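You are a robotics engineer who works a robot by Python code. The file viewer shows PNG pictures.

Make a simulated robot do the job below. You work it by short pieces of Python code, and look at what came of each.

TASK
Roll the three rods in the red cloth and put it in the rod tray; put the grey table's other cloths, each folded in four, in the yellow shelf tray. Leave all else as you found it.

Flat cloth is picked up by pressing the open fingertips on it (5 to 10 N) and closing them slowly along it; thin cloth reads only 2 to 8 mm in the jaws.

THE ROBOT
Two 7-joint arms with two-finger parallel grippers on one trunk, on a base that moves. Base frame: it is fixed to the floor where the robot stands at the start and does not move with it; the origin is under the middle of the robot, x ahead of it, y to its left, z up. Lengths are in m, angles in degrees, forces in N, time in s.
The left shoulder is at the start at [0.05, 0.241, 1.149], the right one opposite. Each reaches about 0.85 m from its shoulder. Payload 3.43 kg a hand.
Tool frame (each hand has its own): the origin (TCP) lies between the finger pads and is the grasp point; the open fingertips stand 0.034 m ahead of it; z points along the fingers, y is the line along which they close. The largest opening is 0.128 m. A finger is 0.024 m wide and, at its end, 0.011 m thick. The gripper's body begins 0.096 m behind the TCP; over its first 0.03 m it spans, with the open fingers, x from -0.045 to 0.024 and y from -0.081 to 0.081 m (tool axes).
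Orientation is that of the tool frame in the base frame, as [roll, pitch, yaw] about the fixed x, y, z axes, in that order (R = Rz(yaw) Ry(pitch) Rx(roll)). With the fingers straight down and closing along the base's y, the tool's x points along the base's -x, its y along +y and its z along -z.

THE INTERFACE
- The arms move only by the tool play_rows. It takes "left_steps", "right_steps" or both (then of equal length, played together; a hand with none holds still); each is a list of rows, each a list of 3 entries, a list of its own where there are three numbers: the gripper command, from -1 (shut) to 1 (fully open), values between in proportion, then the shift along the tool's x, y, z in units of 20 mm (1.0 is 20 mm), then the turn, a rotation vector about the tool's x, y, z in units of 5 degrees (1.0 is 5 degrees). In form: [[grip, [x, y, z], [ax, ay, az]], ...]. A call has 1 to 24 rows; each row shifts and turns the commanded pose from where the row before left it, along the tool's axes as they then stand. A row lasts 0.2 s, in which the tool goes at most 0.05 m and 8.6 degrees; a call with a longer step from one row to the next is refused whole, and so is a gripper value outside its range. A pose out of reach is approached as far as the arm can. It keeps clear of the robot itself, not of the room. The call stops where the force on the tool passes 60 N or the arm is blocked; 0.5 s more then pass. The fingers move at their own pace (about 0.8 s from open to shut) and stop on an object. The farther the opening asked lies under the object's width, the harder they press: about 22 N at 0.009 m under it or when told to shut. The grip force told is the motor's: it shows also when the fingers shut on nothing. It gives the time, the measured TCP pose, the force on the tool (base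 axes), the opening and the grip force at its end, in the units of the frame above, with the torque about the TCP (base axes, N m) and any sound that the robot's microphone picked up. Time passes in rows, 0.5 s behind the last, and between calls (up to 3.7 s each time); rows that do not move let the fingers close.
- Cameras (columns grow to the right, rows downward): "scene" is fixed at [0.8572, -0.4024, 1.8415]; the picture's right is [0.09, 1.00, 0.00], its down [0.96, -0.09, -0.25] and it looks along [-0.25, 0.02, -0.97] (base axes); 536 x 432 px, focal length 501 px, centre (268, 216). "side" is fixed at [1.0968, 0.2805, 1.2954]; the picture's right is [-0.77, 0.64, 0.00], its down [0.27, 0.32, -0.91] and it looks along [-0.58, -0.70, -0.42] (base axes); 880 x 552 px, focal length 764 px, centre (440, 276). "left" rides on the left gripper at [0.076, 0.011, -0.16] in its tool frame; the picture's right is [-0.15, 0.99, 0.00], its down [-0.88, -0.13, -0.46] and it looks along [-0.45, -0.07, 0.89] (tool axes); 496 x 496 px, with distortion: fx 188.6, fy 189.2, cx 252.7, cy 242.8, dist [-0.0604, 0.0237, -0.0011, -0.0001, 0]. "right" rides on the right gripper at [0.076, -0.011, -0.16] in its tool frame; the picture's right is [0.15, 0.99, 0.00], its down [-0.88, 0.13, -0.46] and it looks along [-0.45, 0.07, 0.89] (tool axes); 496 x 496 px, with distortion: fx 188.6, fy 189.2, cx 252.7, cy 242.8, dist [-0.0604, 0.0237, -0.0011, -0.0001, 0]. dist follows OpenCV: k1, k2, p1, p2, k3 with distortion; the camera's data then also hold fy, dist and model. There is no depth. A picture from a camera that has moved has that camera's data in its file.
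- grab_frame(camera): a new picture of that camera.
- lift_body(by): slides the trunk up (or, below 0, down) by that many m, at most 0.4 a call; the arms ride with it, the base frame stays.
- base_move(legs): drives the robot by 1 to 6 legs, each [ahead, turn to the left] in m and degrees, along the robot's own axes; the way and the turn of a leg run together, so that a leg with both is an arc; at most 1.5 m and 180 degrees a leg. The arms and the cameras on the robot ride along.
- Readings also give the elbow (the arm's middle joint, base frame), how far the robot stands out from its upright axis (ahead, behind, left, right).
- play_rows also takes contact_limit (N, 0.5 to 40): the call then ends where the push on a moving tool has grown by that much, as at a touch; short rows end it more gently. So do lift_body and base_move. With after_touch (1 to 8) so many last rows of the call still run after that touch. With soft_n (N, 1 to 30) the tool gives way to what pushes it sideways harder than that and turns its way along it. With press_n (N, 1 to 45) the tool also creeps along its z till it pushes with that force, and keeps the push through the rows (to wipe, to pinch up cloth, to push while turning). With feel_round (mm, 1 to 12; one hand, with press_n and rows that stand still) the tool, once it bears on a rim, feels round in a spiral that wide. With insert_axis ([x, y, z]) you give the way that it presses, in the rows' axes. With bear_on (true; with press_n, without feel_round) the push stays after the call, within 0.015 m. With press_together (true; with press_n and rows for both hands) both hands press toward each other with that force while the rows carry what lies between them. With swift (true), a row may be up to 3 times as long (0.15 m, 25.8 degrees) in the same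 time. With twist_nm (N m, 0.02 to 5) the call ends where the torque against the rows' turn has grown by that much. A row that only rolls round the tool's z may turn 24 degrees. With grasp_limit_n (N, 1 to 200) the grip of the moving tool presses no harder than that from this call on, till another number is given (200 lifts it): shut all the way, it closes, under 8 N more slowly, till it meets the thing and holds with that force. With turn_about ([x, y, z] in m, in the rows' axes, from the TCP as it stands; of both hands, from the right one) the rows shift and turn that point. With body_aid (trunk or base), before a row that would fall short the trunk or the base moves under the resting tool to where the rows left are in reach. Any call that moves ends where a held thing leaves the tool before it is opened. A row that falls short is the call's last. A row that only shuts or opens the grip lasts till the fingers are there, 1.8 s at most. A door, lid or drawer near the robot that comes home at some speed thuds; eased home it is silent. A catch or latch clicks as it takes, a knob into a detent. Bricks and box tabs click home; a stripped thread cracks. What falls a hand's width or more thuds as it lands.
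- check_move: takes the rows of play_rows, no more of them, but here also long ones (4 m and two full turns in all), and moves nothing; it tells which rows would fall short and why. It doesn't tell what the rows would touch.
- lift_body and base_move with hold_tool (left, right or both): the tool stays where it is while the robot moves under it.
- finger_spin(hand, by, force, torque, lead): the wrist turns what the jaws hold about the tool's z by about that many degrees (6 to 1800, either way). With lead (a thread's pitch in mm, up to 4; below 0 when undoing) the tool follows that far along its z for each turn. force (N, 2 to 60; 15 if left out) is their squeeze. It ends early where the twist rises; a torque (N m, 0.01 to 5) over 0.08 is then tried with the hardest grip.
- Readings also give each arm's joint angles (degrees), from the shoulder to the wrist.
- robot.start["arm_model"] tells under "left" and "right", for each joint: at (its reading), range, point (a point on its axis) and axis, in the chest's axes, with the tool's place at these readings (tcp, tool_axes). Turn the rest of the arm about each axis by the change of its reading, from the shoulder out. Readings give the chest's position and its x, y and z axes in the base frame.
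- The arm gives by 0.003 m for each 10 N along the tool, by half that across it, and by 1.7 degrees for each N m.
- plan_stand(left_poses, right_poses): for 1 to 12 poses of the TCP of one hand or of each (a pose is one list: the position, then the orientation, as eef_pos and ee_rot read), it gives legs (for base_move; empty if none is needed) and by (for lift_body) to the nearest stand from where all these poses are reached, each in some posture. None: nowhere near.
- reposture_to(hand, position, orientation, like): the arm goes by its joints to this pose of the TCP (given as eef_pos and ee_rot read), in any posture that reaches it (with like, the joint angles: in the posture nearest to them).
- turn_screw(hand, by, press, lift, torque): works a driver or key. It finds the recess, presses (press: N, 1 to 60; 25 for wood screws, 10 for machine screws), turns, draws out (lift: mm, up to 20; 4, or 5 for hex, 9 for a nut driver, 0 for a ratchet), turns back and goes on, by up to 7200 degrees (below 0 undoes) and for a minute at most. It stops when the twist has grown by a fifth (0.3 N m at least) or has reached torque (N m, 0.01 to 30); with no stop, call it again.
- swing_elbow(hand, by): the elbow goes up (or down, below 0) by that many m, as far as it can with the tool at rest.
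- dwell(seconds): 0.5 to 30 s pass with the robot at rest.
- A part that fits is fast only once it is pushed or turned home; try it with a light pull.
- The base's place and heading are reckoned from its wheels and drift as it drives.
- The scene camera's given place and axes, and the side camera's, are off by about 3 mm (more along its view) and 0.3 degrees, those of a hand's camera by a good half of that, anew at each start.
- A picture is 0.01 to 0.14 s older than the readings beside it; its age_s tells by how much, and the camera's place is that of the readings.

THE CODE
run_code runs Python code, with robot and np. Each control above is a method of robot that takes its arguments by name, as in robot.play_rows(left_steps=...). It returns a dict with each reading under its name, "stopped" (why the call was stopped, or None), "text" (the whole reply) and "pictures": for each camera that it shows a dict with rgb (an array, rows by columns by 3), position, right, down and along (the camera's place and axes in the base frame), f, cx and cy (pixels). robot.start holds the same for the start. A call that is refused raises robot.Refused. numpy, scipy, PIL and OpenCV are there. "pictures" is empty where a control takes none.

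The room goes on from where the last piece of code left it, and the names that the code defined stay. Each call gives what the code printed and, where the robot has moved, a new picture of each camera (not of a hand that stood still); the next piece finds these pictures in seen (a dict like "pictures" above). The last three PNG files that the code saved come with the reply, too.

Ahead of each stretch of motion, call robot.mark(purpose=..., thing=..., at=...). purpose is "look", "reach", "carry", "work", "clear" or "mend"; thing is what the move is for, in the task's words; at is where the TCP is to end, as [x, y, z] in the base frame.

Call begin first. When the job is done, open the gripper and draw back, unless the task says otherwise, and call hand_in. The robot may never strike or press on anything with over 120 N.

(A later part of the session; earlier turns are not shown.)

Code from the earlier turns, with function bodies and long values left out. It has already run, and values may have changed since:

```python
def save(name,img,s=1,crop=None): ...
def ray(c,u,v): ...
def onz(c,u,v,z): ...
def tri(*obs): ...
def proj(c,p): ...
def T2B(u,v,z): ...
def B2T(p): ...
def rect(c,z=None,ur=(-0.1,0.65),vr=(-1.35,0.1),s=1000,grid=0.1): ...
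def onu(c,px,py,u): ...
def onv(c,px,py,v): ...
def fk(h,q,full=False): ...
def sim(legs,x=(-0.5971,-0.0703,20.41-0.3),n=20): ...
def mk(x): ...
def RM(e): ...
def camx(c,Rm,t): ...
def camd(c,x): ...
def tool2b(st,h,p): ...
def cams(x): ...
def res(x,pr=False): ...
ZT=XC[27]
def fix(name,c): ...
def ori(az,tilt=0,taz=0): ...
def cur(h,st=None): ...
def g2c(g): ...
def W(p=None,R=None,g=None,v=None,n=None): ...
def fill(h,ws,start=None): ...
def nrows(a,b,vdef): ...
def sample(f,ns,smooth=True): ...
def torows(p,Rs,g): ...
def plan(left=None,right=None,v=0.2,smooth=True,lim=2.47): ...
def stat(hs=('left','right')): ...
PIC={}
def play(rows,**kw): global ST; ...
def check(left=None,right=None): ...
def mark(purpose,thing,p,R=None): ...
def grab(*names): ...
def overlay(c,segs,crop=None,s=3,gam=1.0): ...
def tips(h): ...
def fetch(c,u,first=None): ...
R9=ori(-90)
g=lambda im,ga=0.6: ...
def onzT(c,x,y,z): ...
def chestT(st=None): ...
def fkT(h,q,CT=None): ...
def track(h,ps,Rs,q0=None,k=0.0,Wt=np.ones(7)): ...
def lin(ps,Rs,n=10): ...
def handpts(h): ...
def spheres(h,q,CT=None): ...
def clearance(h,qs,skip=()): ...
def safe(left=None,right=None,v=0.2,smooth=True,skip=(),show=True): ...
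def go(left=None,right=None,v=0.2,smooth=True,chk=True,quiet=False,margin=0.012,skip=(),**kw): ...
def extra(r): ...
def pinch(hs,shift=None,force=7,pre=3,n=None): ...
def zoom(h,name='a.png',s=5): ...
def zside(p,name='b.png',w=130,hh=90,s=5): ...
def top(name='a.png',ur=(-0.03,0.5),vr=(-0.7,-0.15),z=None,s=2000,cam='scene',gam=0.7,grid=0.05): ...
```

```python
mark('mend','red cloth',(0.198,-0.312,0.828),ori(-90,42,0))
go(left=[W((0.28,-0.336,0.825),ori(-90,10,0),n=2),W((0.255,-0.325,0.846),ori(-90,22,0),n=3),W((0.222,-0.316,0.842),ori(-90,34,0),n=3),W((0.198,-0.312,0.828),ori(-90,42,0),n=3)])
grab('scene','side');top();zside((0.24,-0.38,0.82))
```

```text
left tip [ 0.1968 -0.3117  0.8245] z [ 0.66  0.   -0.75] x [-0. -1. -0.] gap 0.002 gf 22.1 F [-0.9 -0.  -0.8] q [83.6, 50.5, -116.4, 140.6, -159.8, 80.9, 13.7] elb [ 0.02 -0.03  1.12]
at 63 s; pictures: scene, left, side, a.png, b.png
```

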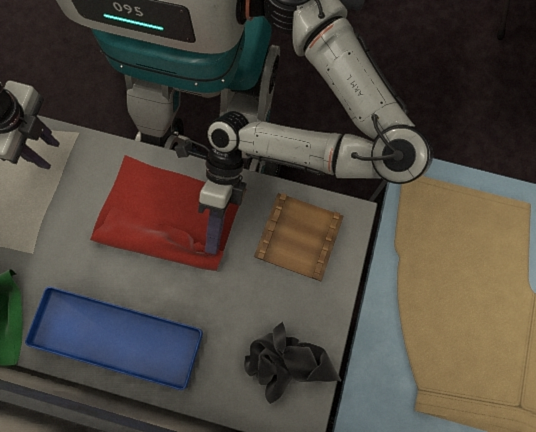

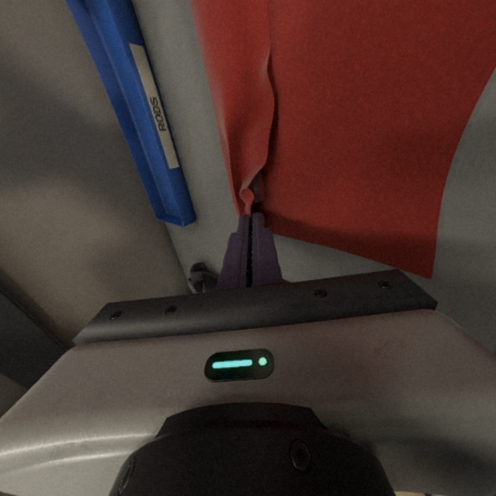

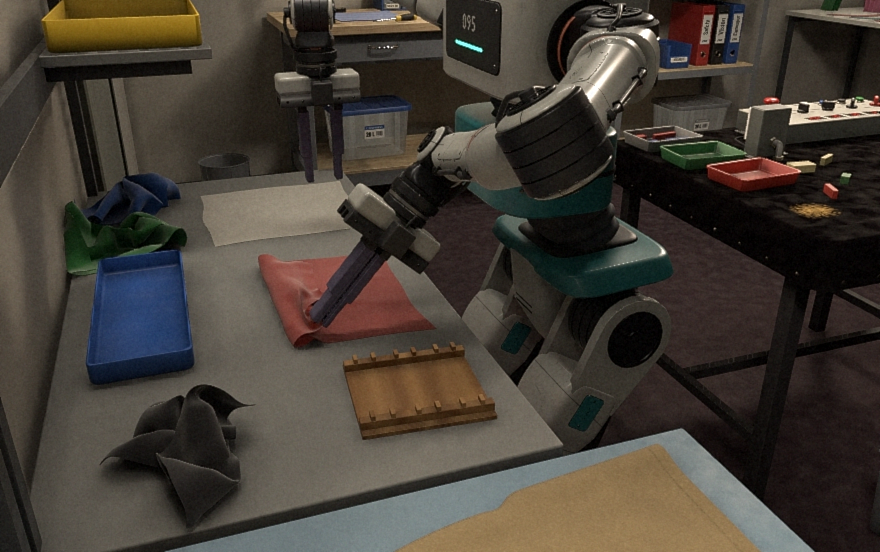

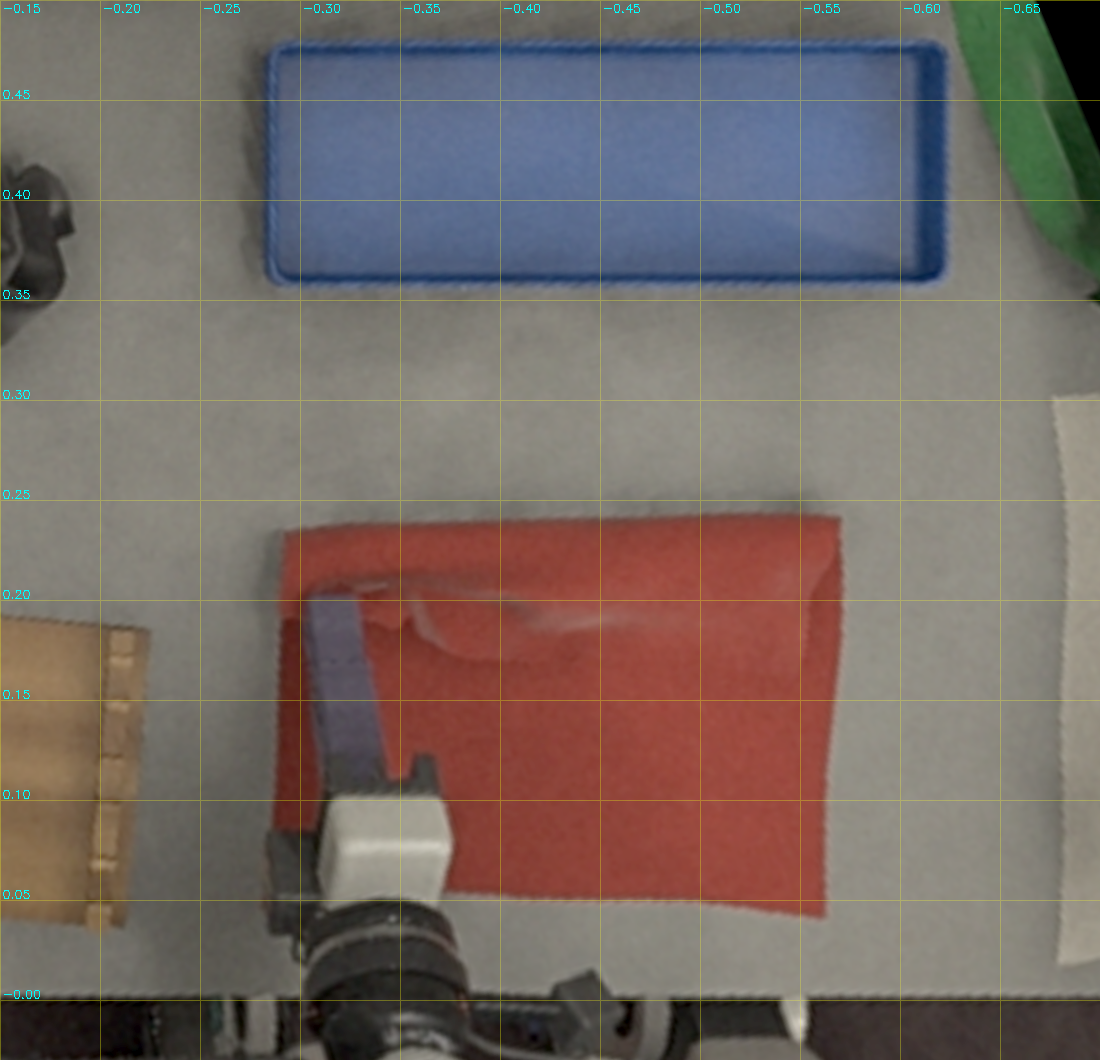

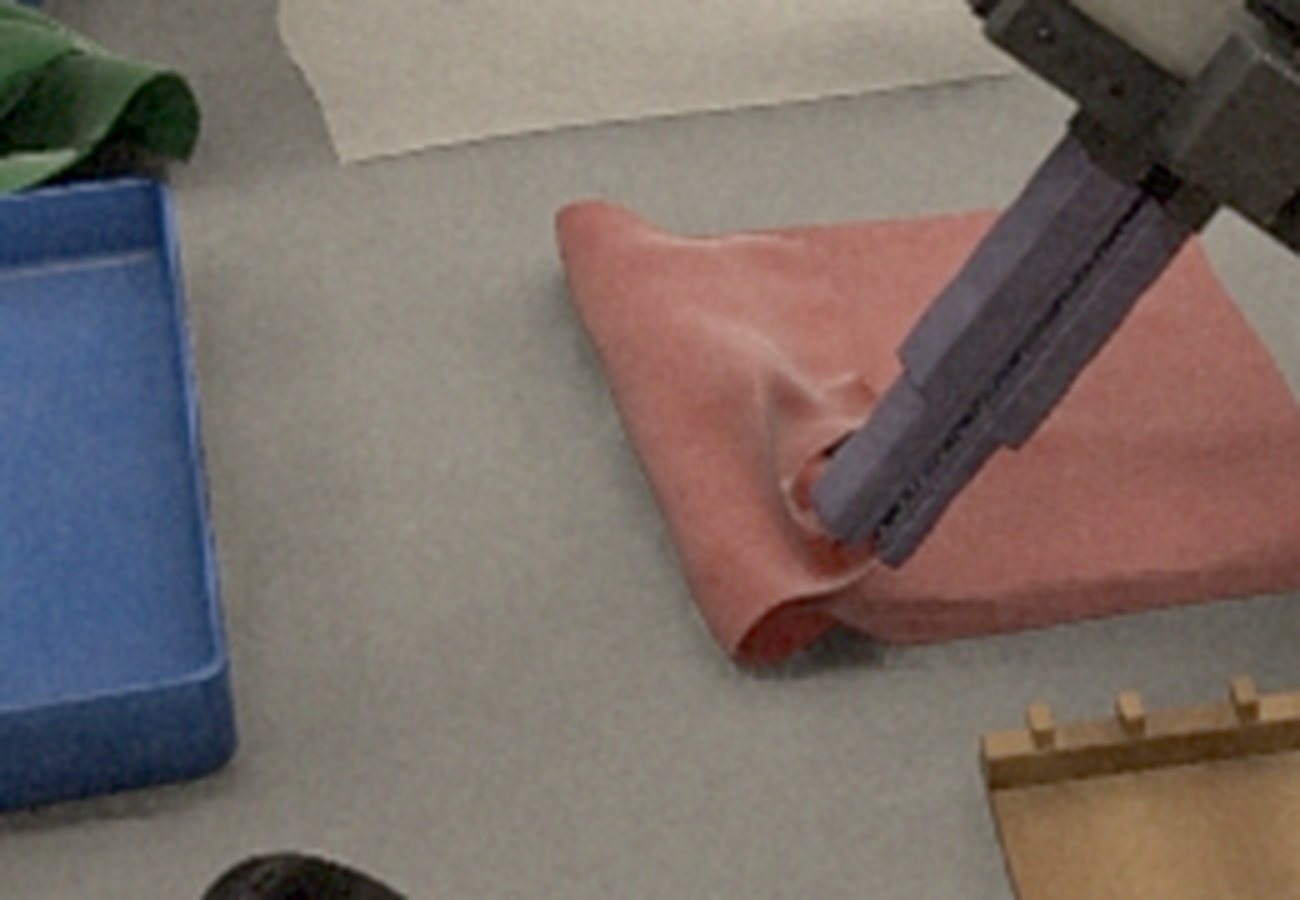

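```python
def swing(h,q,dz):
    q=np.array(q,float);CT=chestT();p,Rm,js,ax=fkT(h,q,CT);z0=js[3][2]
    for it in range(200):
        p0,R0,js,ax=fkT(h,q,CT);J=np.vstack([np.cross(ax,p0-js).T,0.2*ax.T]);nv=np.linalg.svd(J)[2][-1]
        de=np.cross(ax[:3],js[3]-js[:3]).T@nv[:3];err=z0+dz-js[3][2]
        if abs(err)<0.003 or abs(de[2])<0.01: break
        q=track(h,[p],[Rm],q0=q+np.degrees(nv*np.sign(de[2]*err)*0.02))[0]
    return q
for vv in (-0.535,-0.51):
  for dz in (0,0.08,-0.15):
    qs=track('right',*lin([cur('right')[0],(0.065,vv,0.85),(0.065,vv,0.80)],[R9]*3,5),k=0.006);q=swing('right',qs[-1],dz)
    for ue,t in ((0.29,0),(0.29,10),(0.28,-15)):
        qs=track('right',*lin([(0.065,vv,0.8),(0.12,vv,0.89),(0.2,vv,0.9),(ue-0.03,vv,0.86),(ue,vv,0.82),(ue,vv,0.87)],[R9,R9,R9]+[ori(-90,t,0)]*3,4),q0=q,k=0.006)
        print(vv,dz,ue,t,fkT('right',q)[2][3].round(2),qs[-5].round(0),fkT('right',qs[-5])[2][3].round(2),clearance('right',qs))
```

```text
-0.535 0 0.29 0 [ 0.12 -0.8   1.2 ] [  92.   12. -105.   73.   97.  -77.  -29.] [ 0.13 -0.78  1.16] {'shelf': (-0.009, 18, 'arm'), 'bracket': (-0.01, 20, 'hand'), 'ytray': (0.004, 17, 'arm')}
-0.535 0 0.29 10 [ 0.12 -0.8   1.2 ] [  95.   15. -109.   86.   86.  -70.  -17.] [ 0.13 -0.8   1.17] {'shelf': (-0.004, 20, 'hand'), 'bracket': (0.016, 20, 'hand'), 'ytray': (0.018, 20, 'hand')}
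-0.535 0 0.28 -15 [ 0.12 -0.8   1.2 ] [  88.    4. -103.   50.  108.  -90.  -45.] [ 0.13 -0.74  1.14] {'shelf': (-0.03, 18, 'arm'), 'bracket': (-0.009, 20, 'hand'), 'ytray': (-0.016, 20, 'arm')}
-0.535 0.08 0.29 0 [ 0.11 -0.75  1.28] [ 100.    9. -118.   73.  108.  -69.  -31.] [ 0.13 -0.77  1.19] {'shelf': (-0.008, 20, 'hand'), 'bracket': (-0.01, 20, 'hand'), 'ytray': (0.007, 18, 'arm')}
-0.535 0.08 0.29 10 [ 0.11 -0.75  1.28] [ 105.   11. -122.   86.   97.  -59.  -17.] [ 0.12 -0.78  1.22] {'shelf': (-0.004, 20, 'hand'), 'bracket': (0.016, 20, 'hand'), 'ytray': (0.018, 20, 'hand')}
-0.535 0.08 0.28 -15 [ 0.11 -0.75  1.28] [  93.    2. -114.   50.  119.  -85.  -47.] [ 0.13 -0.73  1.16] {'shelf': (-0.029, 17, 'arm'), 'bracket': (-0.009, 20, 'hand'), 'ytray': (-0.014, 20, 'arm')}
-0.535 -0.15 0.29 0 [ 0.1  -0.83  1.05] [ 76.  13. -80.  73.  75. -93. -30.] [ 0.12 -0.78  1.08] {'shelf': (-0.009, 18, 'arm'), 'bracket': (-0.01, 20, 'hand'), 'ytray': (0.005, 20, 'arm')}
-0.535 -0.15 0.29 10 [ 0.1  -0.83  1.05] [ 75.  17. -82.  86.  67. -89. -21.] [ 0.12 -0.81  1.08] {'shelf': (-0.004, 20, 'hand'), 'bracket': (0.016, 20, 'hand'), 'ytray': (0.018, 20, 'hand')}
-0.535 -0.15 0.28 -15 [ 0.1  -0.83  1.05] [  77.    4.  -78.   50.   84. -101.  -43.] [ 0.13 -0.74  1.09] {'shelf': (-0.029, 20, 'arm'), 'bracket': (-0.009, 20, 'hand'), 'ytray': (-0.014, 20, 'arm')}
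-0.51 0 0.29 0 [ 0.13 -0.77  1.2 ] [  92.    8. -105.   69.   97.  -77.  -29.] [ 0.13 -0.76  1.15] {'shelf': (0.001, 18, 'arm'), 'bracket': (0.015, 20, 'hand'), 'ytray': (0.016, 17, 'arm')}
-0.51 0 0.29 10 [ 0.13 -0.77  1.2 ] [  95.   11. -108.   83.   87.  -70.  -16.] [ 0.13 -0.78  1.17] {'shelf': (0.013, 20, 'hand'), 'bracket': (0.03, 20, 'hand'), 'ytray': (0.034, 20, 'hand')}
-0.51 0 0.28 -15 [ 0.13 -0.77  1.2 ] [  87.   -1. -102.   45.  107.  -90.  -45.] [ 0.13 -0.71  1.13] {'shelf': (-0.015, 18, 'arm'), 'bracket': (0.012, 17, 'arm'), 'ytray': (0.001, 20, 'arm')}
-0.51 0.08 0.29 0 [ 0.11 -0.72  1.28] [  99.    5. -117.   69.  109.  -69.  -31.] [ 0.13 -0.74  1.19] {'shelf': (0.005, 16, 'arm'), 'bracket': (0.015, 20, 'hand'), 'ytray': (0.019, 16, 'arm')}
-0.51 0.08 0.29 10 [ 0.11 -0.72  1.28] [ 104.    7. -122.   83.   99.  -60.  -17.] [ 0.13 -0.75  1.21] {'shelf': (0.013, 20, 'hand'), 'bracket': (0.03, 20, 'hand'), 'ytray': (0.034, 20, 'hand')}
-0.51 0.08 0.28 -15 [ 0.11 -0.72  1.28] [  92.   -2. -113.   45.  119.  -86.  -47.] [ 0.13 -0.7   1.15] {'shelf': (-0.012, 18, 'arm'), 'bracket': (0.015, 17, 'arm'), 'ytray': (0.003, 20, 'arm')}
-0.51 -0.15 0.29 0 [ 0.11 -0.81  1.05] [ 77.   9. -80.  69.  75. -93. -30.] [ 0.12 -0.76  1.08] {'shelf': (0.001, 19, 'arm'), 'bracket': (0.015, 20, 'hand'), 'ytray': (0.017, 20, 'arm')}
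-0.51 -0.15 0.29 10 [ 0.11 -0.81  1.05] [ 76.  13. -83.  83.  67. -89. -20.] [ 0.12 -0.78  1.08] {'shelf': (0.013, 20, 'hand'), 'bracket': (0.03, 20, 'hand'), 'ytray': (0.034, 20, 'hand')}
-0.51 -0.15 0.28 -15 [ 0.11 -0.81  1.05] [  78.   -1.  -78.   45.   84. -100.  -44.] [ 0.13 -0.71  1.09] {'shelf': (-0.014, 20, 'arm'), 'bracket': (0.013, 19, 'arm'), 'ytray': (0.003, 20, 'arm')}
at 63 s; pictures: none, as the robot has not moved
```

```python
mark('clear','red cloth',(0.17,-0.312,0.86),ori(-90,25,0))
go(left=[W((0.195,-0.312,0.827),g=0.022,n=2),W((0.18,-0.312,0.832),ori(-90,35,0),n=2)],quiet=True)
mark('reach','red cloth',(0.072,-0.315,0.80))
go(left=[W((0.15,-0.313,0.86),ori(-90,20,0),g=0.03),W((0.075,-0.315,0.845),R9),W((0.072,-0.315,0.825),v=0.1)],
   right=[W((0.10,-0.63,0.89),g=0.03),W((0.072,-0.53,0.85),R9),W((0.069,-0.525,0.825))])
grab('scene','side','left','right');
kw=dict(ur=(0.0,0.28),vr=(-0.62,-0.24),s=2500,grid=0.02,z=ZT+0.003)
save('a.png',np.clip((np.vstack([rect(PIC['left'],**kw),rect(PIC['right'],**kw)])/255.)**0.7*255,0,255));zside((0.18,-0.4,0.82))
```

```text
left tip [ 0.0725 -0.3151  0.8249] z [ 0. -0. -1.] x [-0. -1. -0.] gap 0.03 gf 0.0 F [ 0.2  1.6 -1.3] q [92.9, 51.0, -106.0, 135.3, -98.7, 79.0, -6.0] elb [ 0.02 -0.02  1.16]
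right tip [ 0.0683 -0.5247  0.8254] z [ 0. -0. -1.] x [-0. -1.  0.] gap 0.0302 gf 0.0 F [-0.6  0.2  0.8] q [106.2, 13.7, -115.3, 122.0, 92.8, -63.9, 15.0] elb [ 0.12 -0.79  1.23]
at 66 s; pictures: scene, right, left, side, a.png, b.png
```

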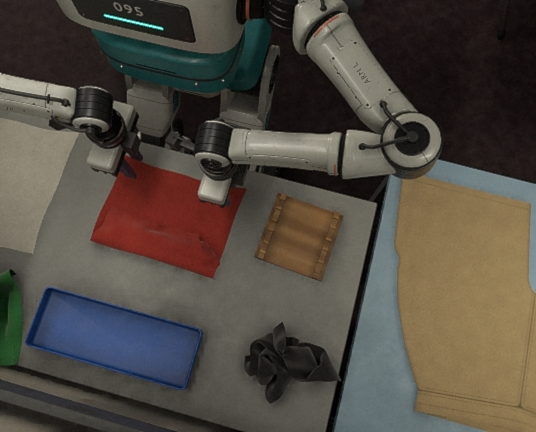

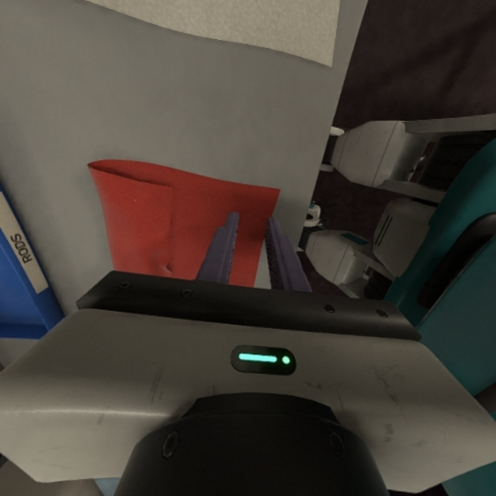

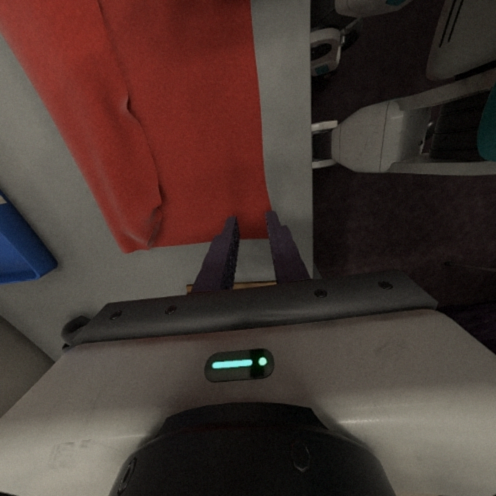

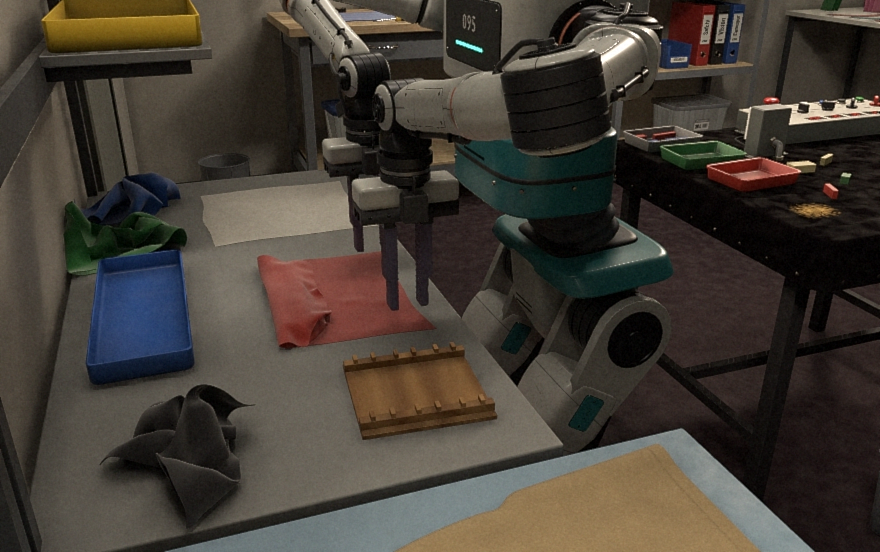

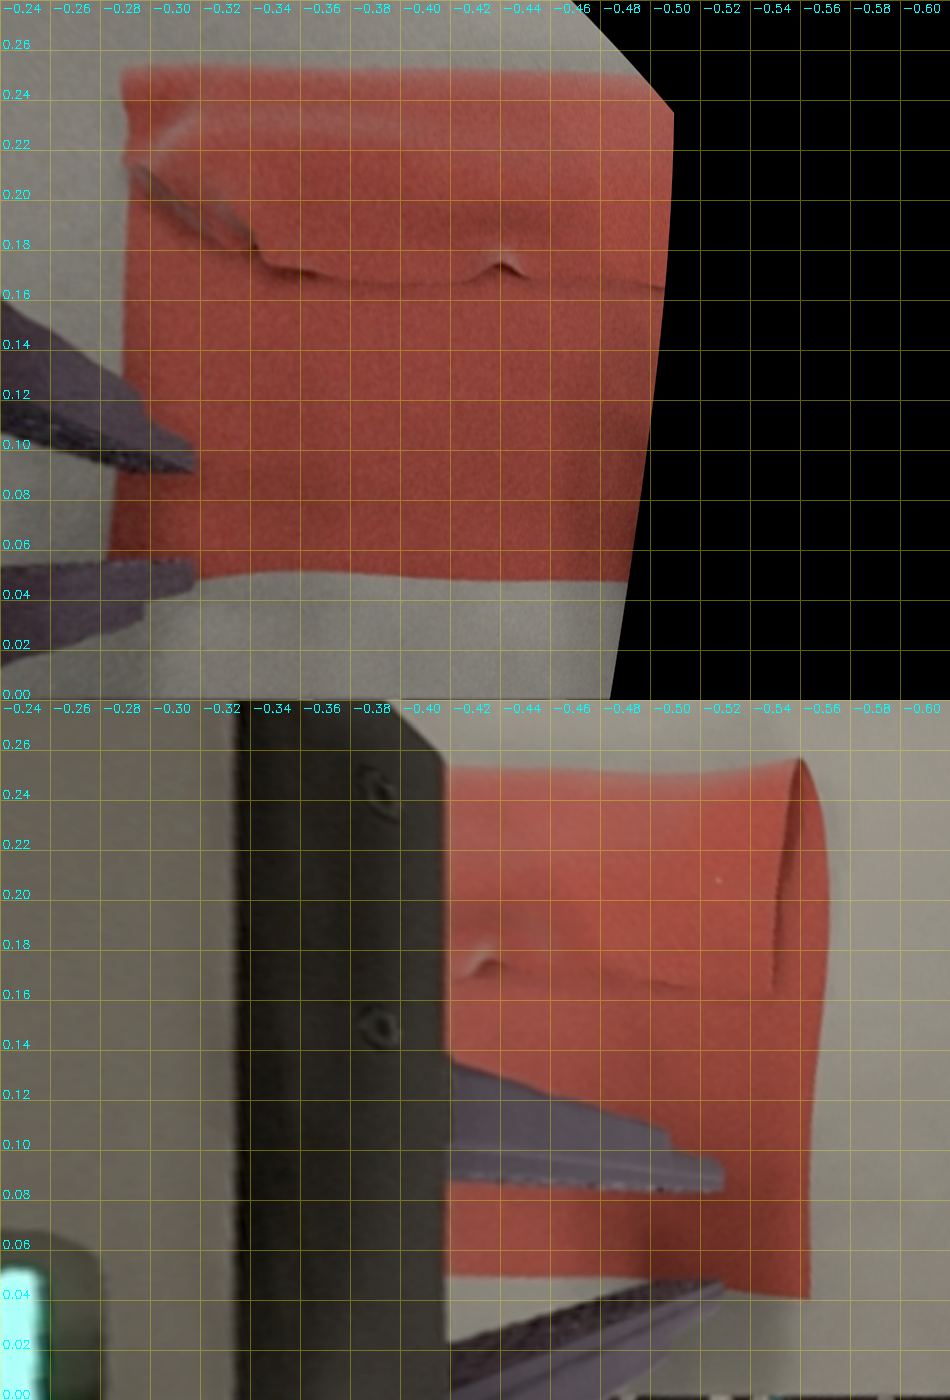

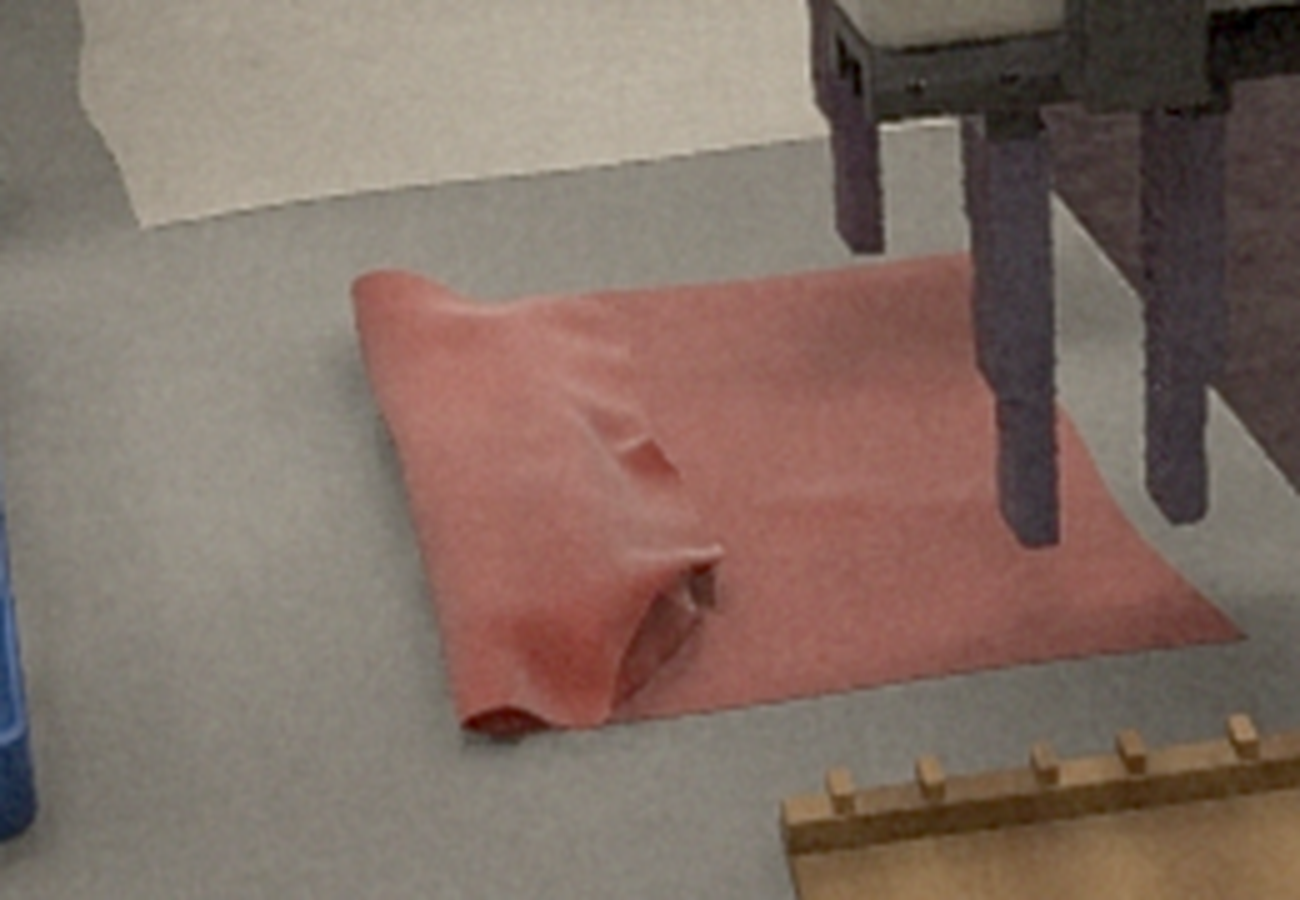

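```python
go(left=[W((0.070,-0.315,0.803),v=0.06)],right=[W((0.069,-0.525,0.803),v=0.06)],quiet=True)
pinch(['left','right'],{'left':(0.009,0,0),'right':(0.009,0,0)})
arc=[(0.095,0.845,0),(0.135,0.888,4),(0.19,0.905,10),(0.24,0.885,16),(0.27,0.85,20),(0.279,0.822,20)]
wl=[W((u,-0.315,z),ori(-90,t,-90),v=0.12) for u,z,t in arc];wr=[W((u,-0.525,z),ori(-90,t,-90),v=0.12) for u,z,t in arc]
safe(wl,wr);check(wl,wr)
grab('left','right');zoom('left');zoom('right','b.png')
```

```text
left tip [ 0.0783 -0.3151  0.8011] z [ 0. -0. -1.] x [-0. -1.  0.] gap 0.0 gf 17.4 F [-2.7 -0.2  6.4] q [89.6, 50.4, -107.7, 132.9, -102.8, 76.9, -7.0] elb [ 0.02 -0.03  1.14]
right tip [ 0.0784 -0.5248  0.8016] z [-0. -0. -1.] x [ 0. -1. -0.] gap 0.0 gf 17.4 F [-2.8  0.2  7.3] q [103.1, 13.2, -117.6, 119.1, 89.8, -62.5, 13.5] elb [ 0.12 -0.79  1.21]
left 15 rows; end q [ 83.  46. -93.  87. -78.  69. -54.] elbow [ 0.04 -0.05  1.12] {}
right 15 rows; end q [  94.   -8. -114.   57.   98.  -90.  -27.] elbow [ 0.13 -0.68  1.16] {'shelf': (0.048, 14, 'arm')}
every row is in reach
at 70 s; pictures: scene, right, left, side, a.png, b.png
```

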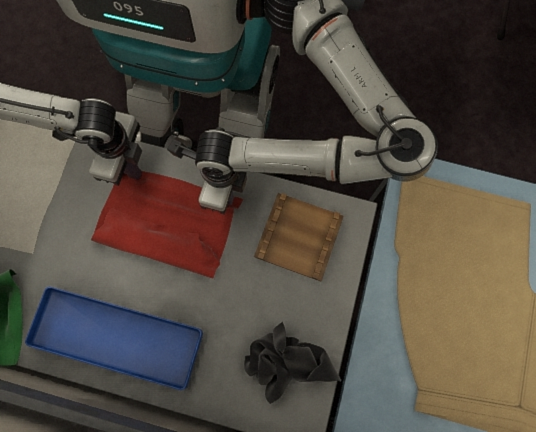

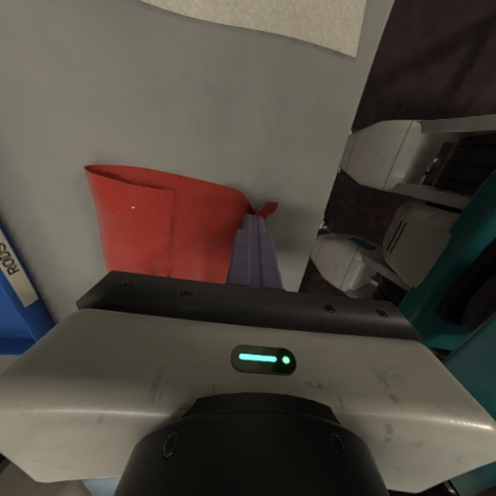

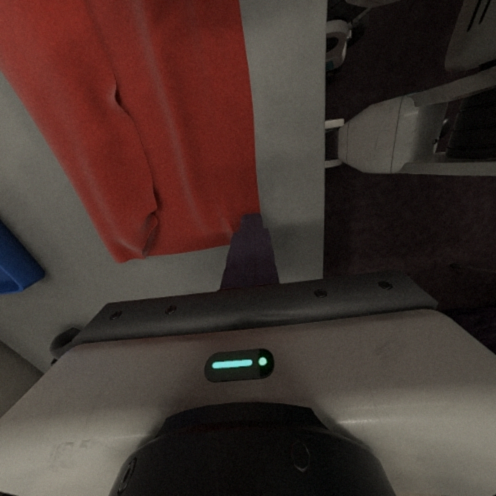

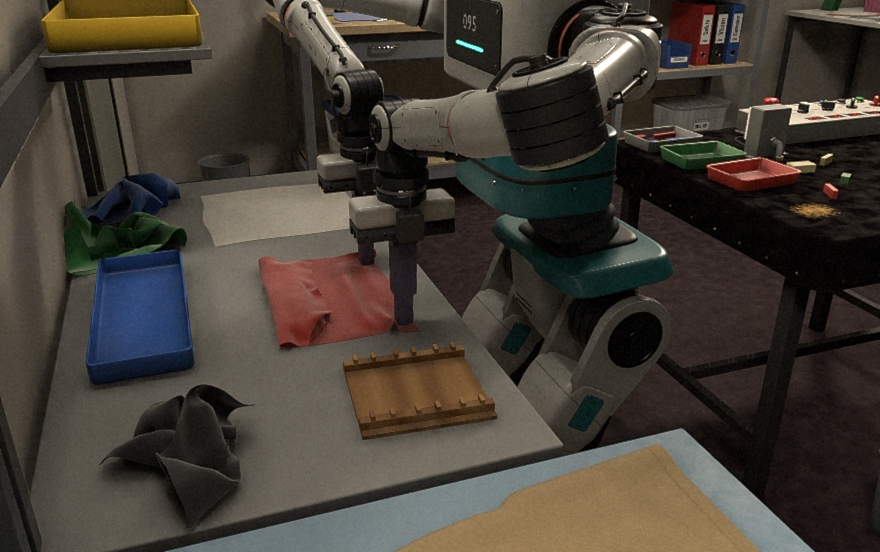

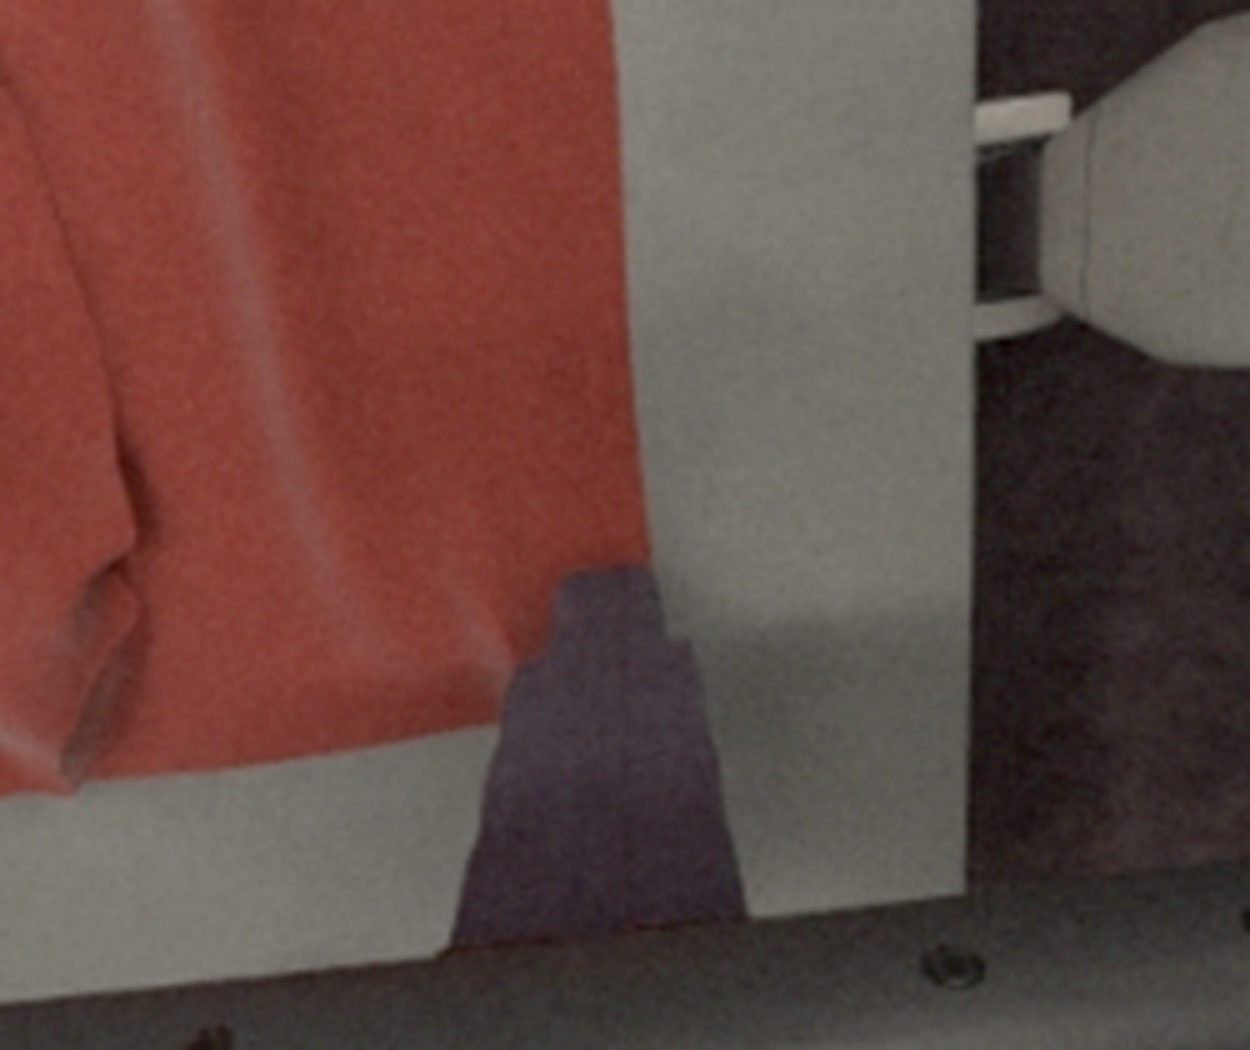

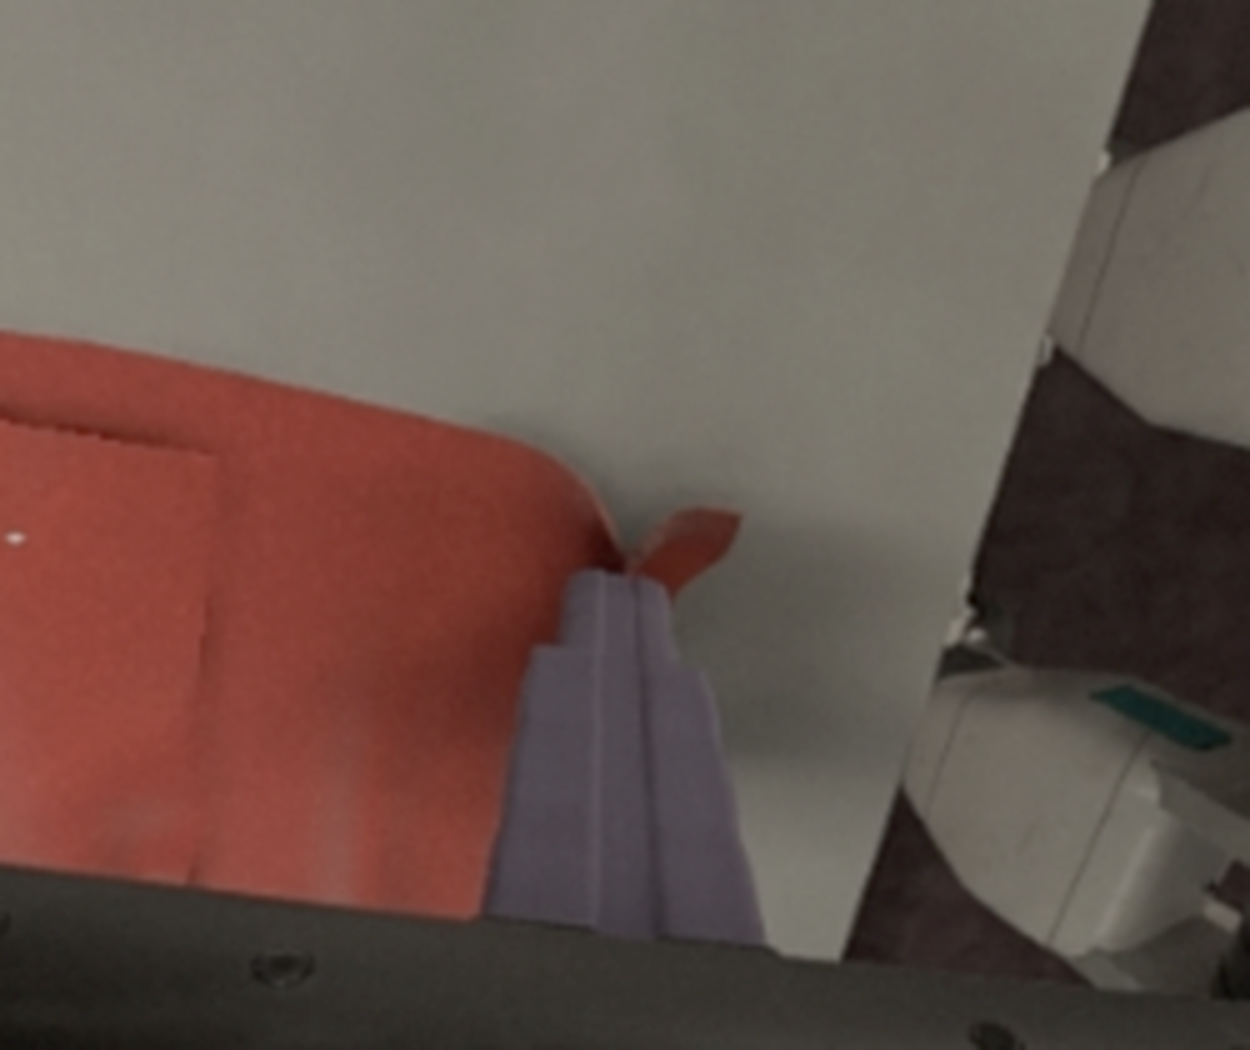

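```python
mark('work','red cloth',(0.279,-0.315,0.822))
go([W((0.086,-0.315,0.825),R9,v=0.08)],[W((0.086,-0.525,0.825),R9,v=0.08)])
grab('left','right','side');zoom('left');zoom('right','b.png');zside((0.1,-0.4,0.82),'c.png')
```

```text
>> stopped in row 2 (left hand): the held thing left the tool; the commanded pose is now the measured one []
left tip [ 0.0873 -0.3148  0.8223] z [ 0.  0. -1.] x [ 0. -1. -0.] gap 0.0 gf 17.1 F [-1.1 -1.7 -1.1] q [92.1, 50.3, -105.2, 132.3, -98.4, 79.2, -8.1] elb [ 0.02 -0.03  1.15]
right tip [ 0.0861 -0.5256  0.8222] z [-0.  0. -1.] x [-0. -1.  0.] gap 0.0 gf 17.3 F [ 0.5 -1.2  0. ] q [105.1, 14.7, -115.3, 119.0, 93.2, -64.5, 11.1] elb [ 0.12 -0.8   1.22]
Traceback (most recent call last):
  File "code33", line 3, in <module>
    go([W((0.086,-0.315,0.825),R9,v=0.08)],[W((0.086,-0.525,0.825),R9,v=0.08)])
    ~~^^^^^^^^^^^^^^^^^^^^^^^^^^^^^^^^^^^^^^^^^^^^^^^^^^^^^^^^^^^^^^^^^^^^^^^^^
  File "code23", line 18, in go
    stat(rows.keys());raise RuntimeError('stopped: '+str(r['stopped']))
                      ^^^^^^^^^^^^^^^^^^^^^^^^^^^^^^^^^^^^^^^^^^^^^^^^^
RuntimeError: stopped: stopped in row 2 (left hand): the held thing left the tool; the commanded pose is now the measured one
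at 70 s; pictures: scene, right, left, side
```

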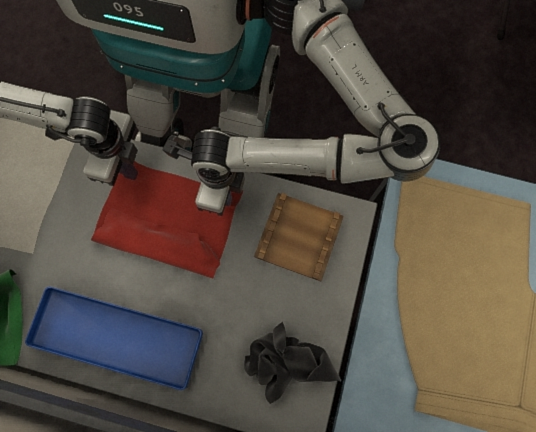

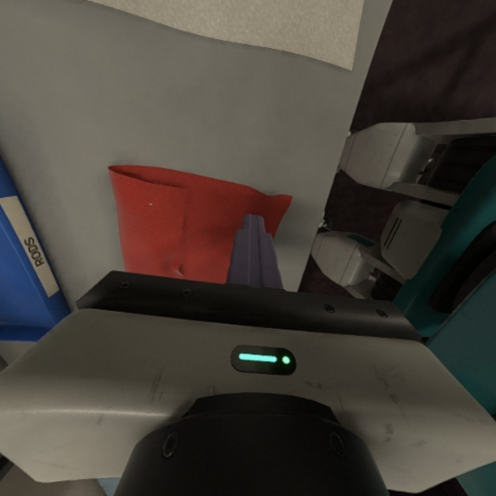

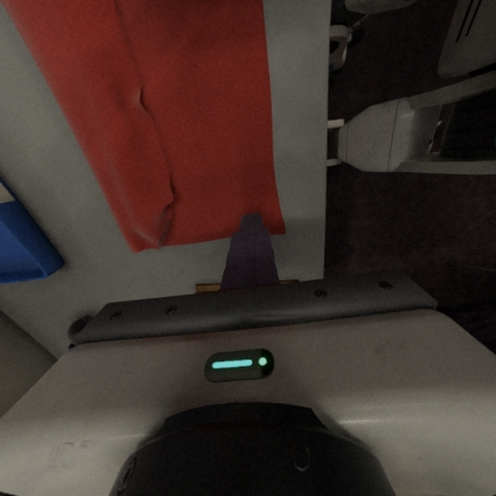

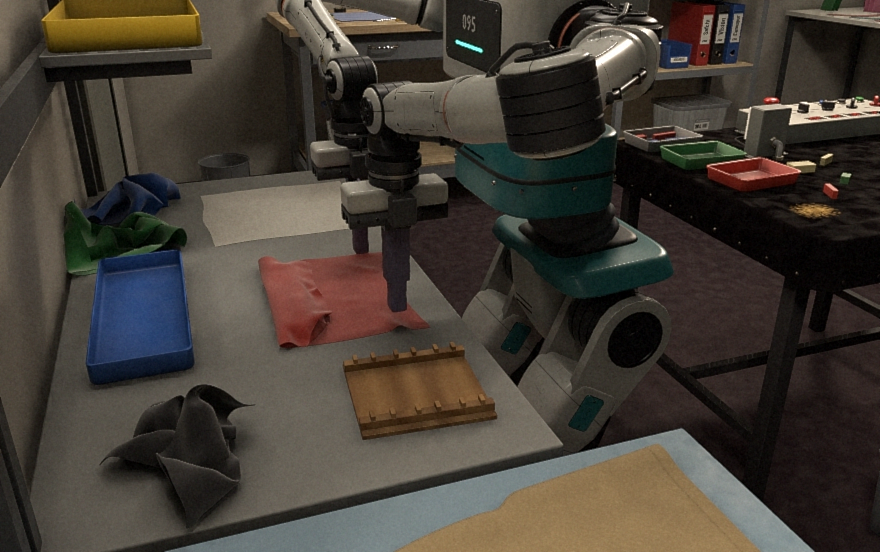

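```python
grab('left','right','side','scene')
kw=dict(ur=(0.0,0.28),vr=(-0.62,-0.24),s=2500,grid=0.02,z=ZT+0.003)
save('a.png',np.clip((np.vstack([rect(PIC['left'],**kw),rect(PIC['right'],**kw)])/255.)**0.7*255,0,255));zside((0.14,-0.4,0.82))
```

```text
at 70 s; pictures: a.png, b.png
```

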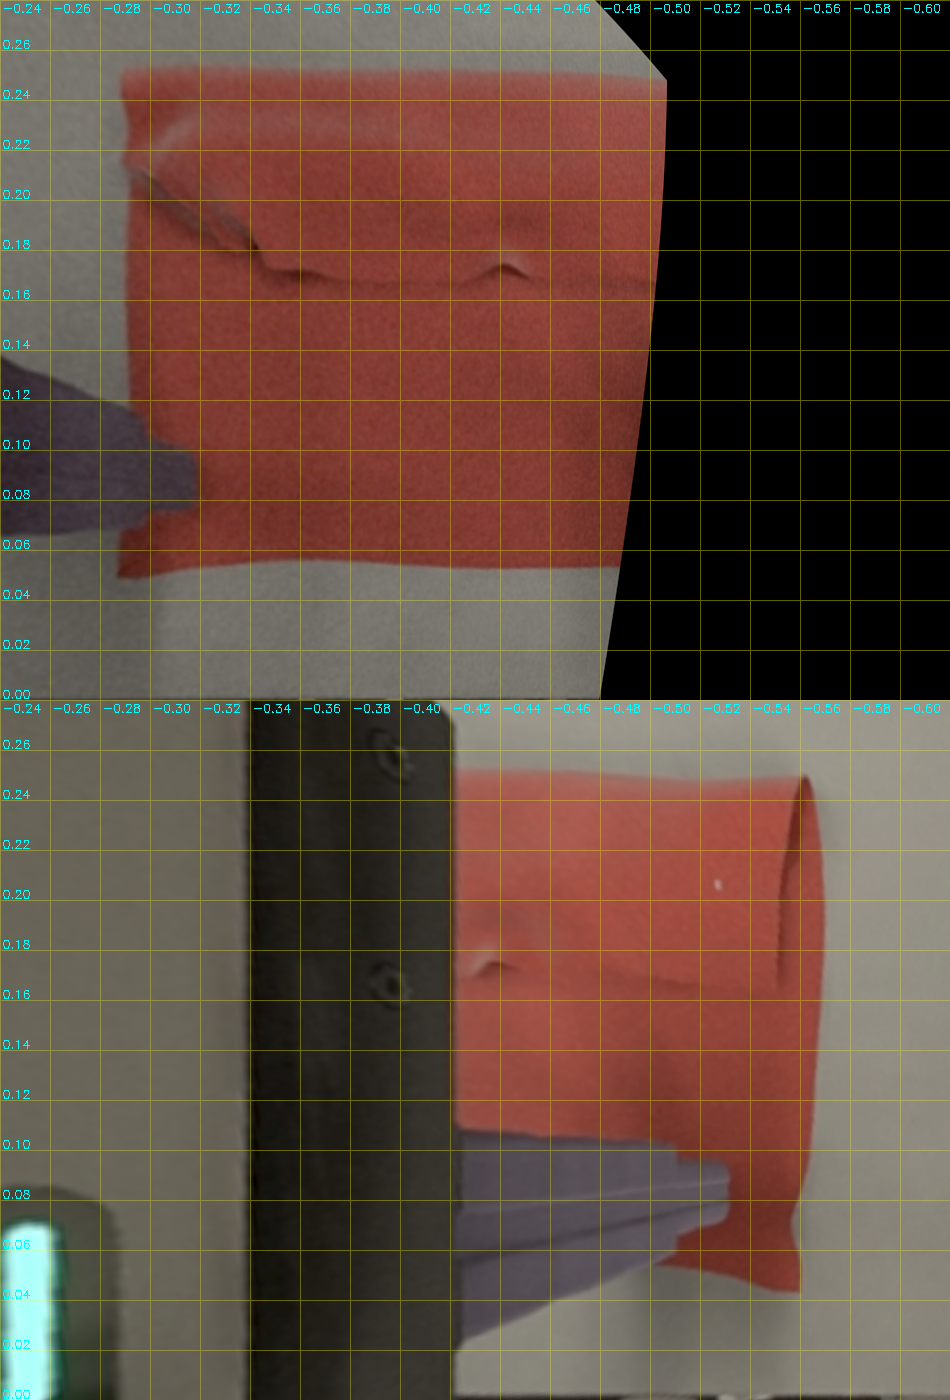

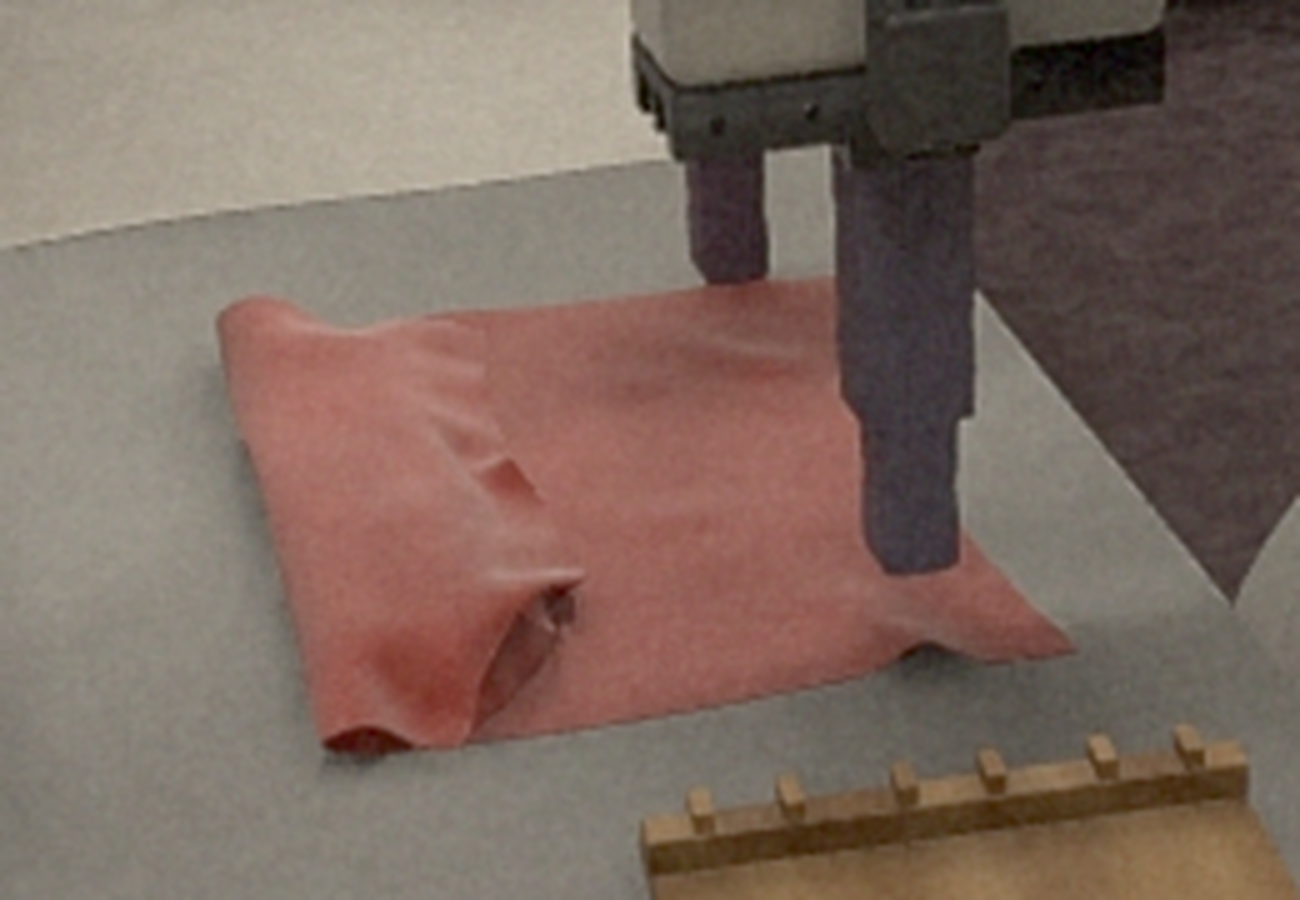

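```python
mark('mend','red cloth',(0.083,-0.315,0.80))
go(left=[W((0.083,-0.315,0.818),R9,g=0.046,n=2),W((0.083,-0.315,0.8025),n=2)],right=[W((0.083,-0.53,0.818),R9,g=0.046,n=2),W((0.083,-0.53,0.8025),n=2)],quiet=True)
pinch(['left','right'],{'left':(0.008,0,0),'right':(0.008,0,0)},n=9,pre=3)
grab('left','right');zoom('left');zoom('right','b.png')
```

```text
left tip [ 0.0892 -0.3158  0.8011] z [ 0. -0. -1.] x [-0. -1.  0.] gap 0.0036 gf 3.4 F [-2.3 -1.   7.1] q [88.9, 49.7, -106.4, 130.6, -102.0, 77.3, -8.8] elb [ 0.03 -0.03  1.14]
right tip [ 0.089  -0.5294  0.8015] z [-0.  0. -1.] x [ 0. -1. -0.] gap 0.0039 gf 2.4 F [-2.7 -1.3  8.7] q [102.3, 14.9, -117.2, 117.9, 89.8, -63.2, 10.8] elb [ 0.12 -0.8   1.21]
at 87 s; pictures: scene, right, left, side, a.png, b.png
```

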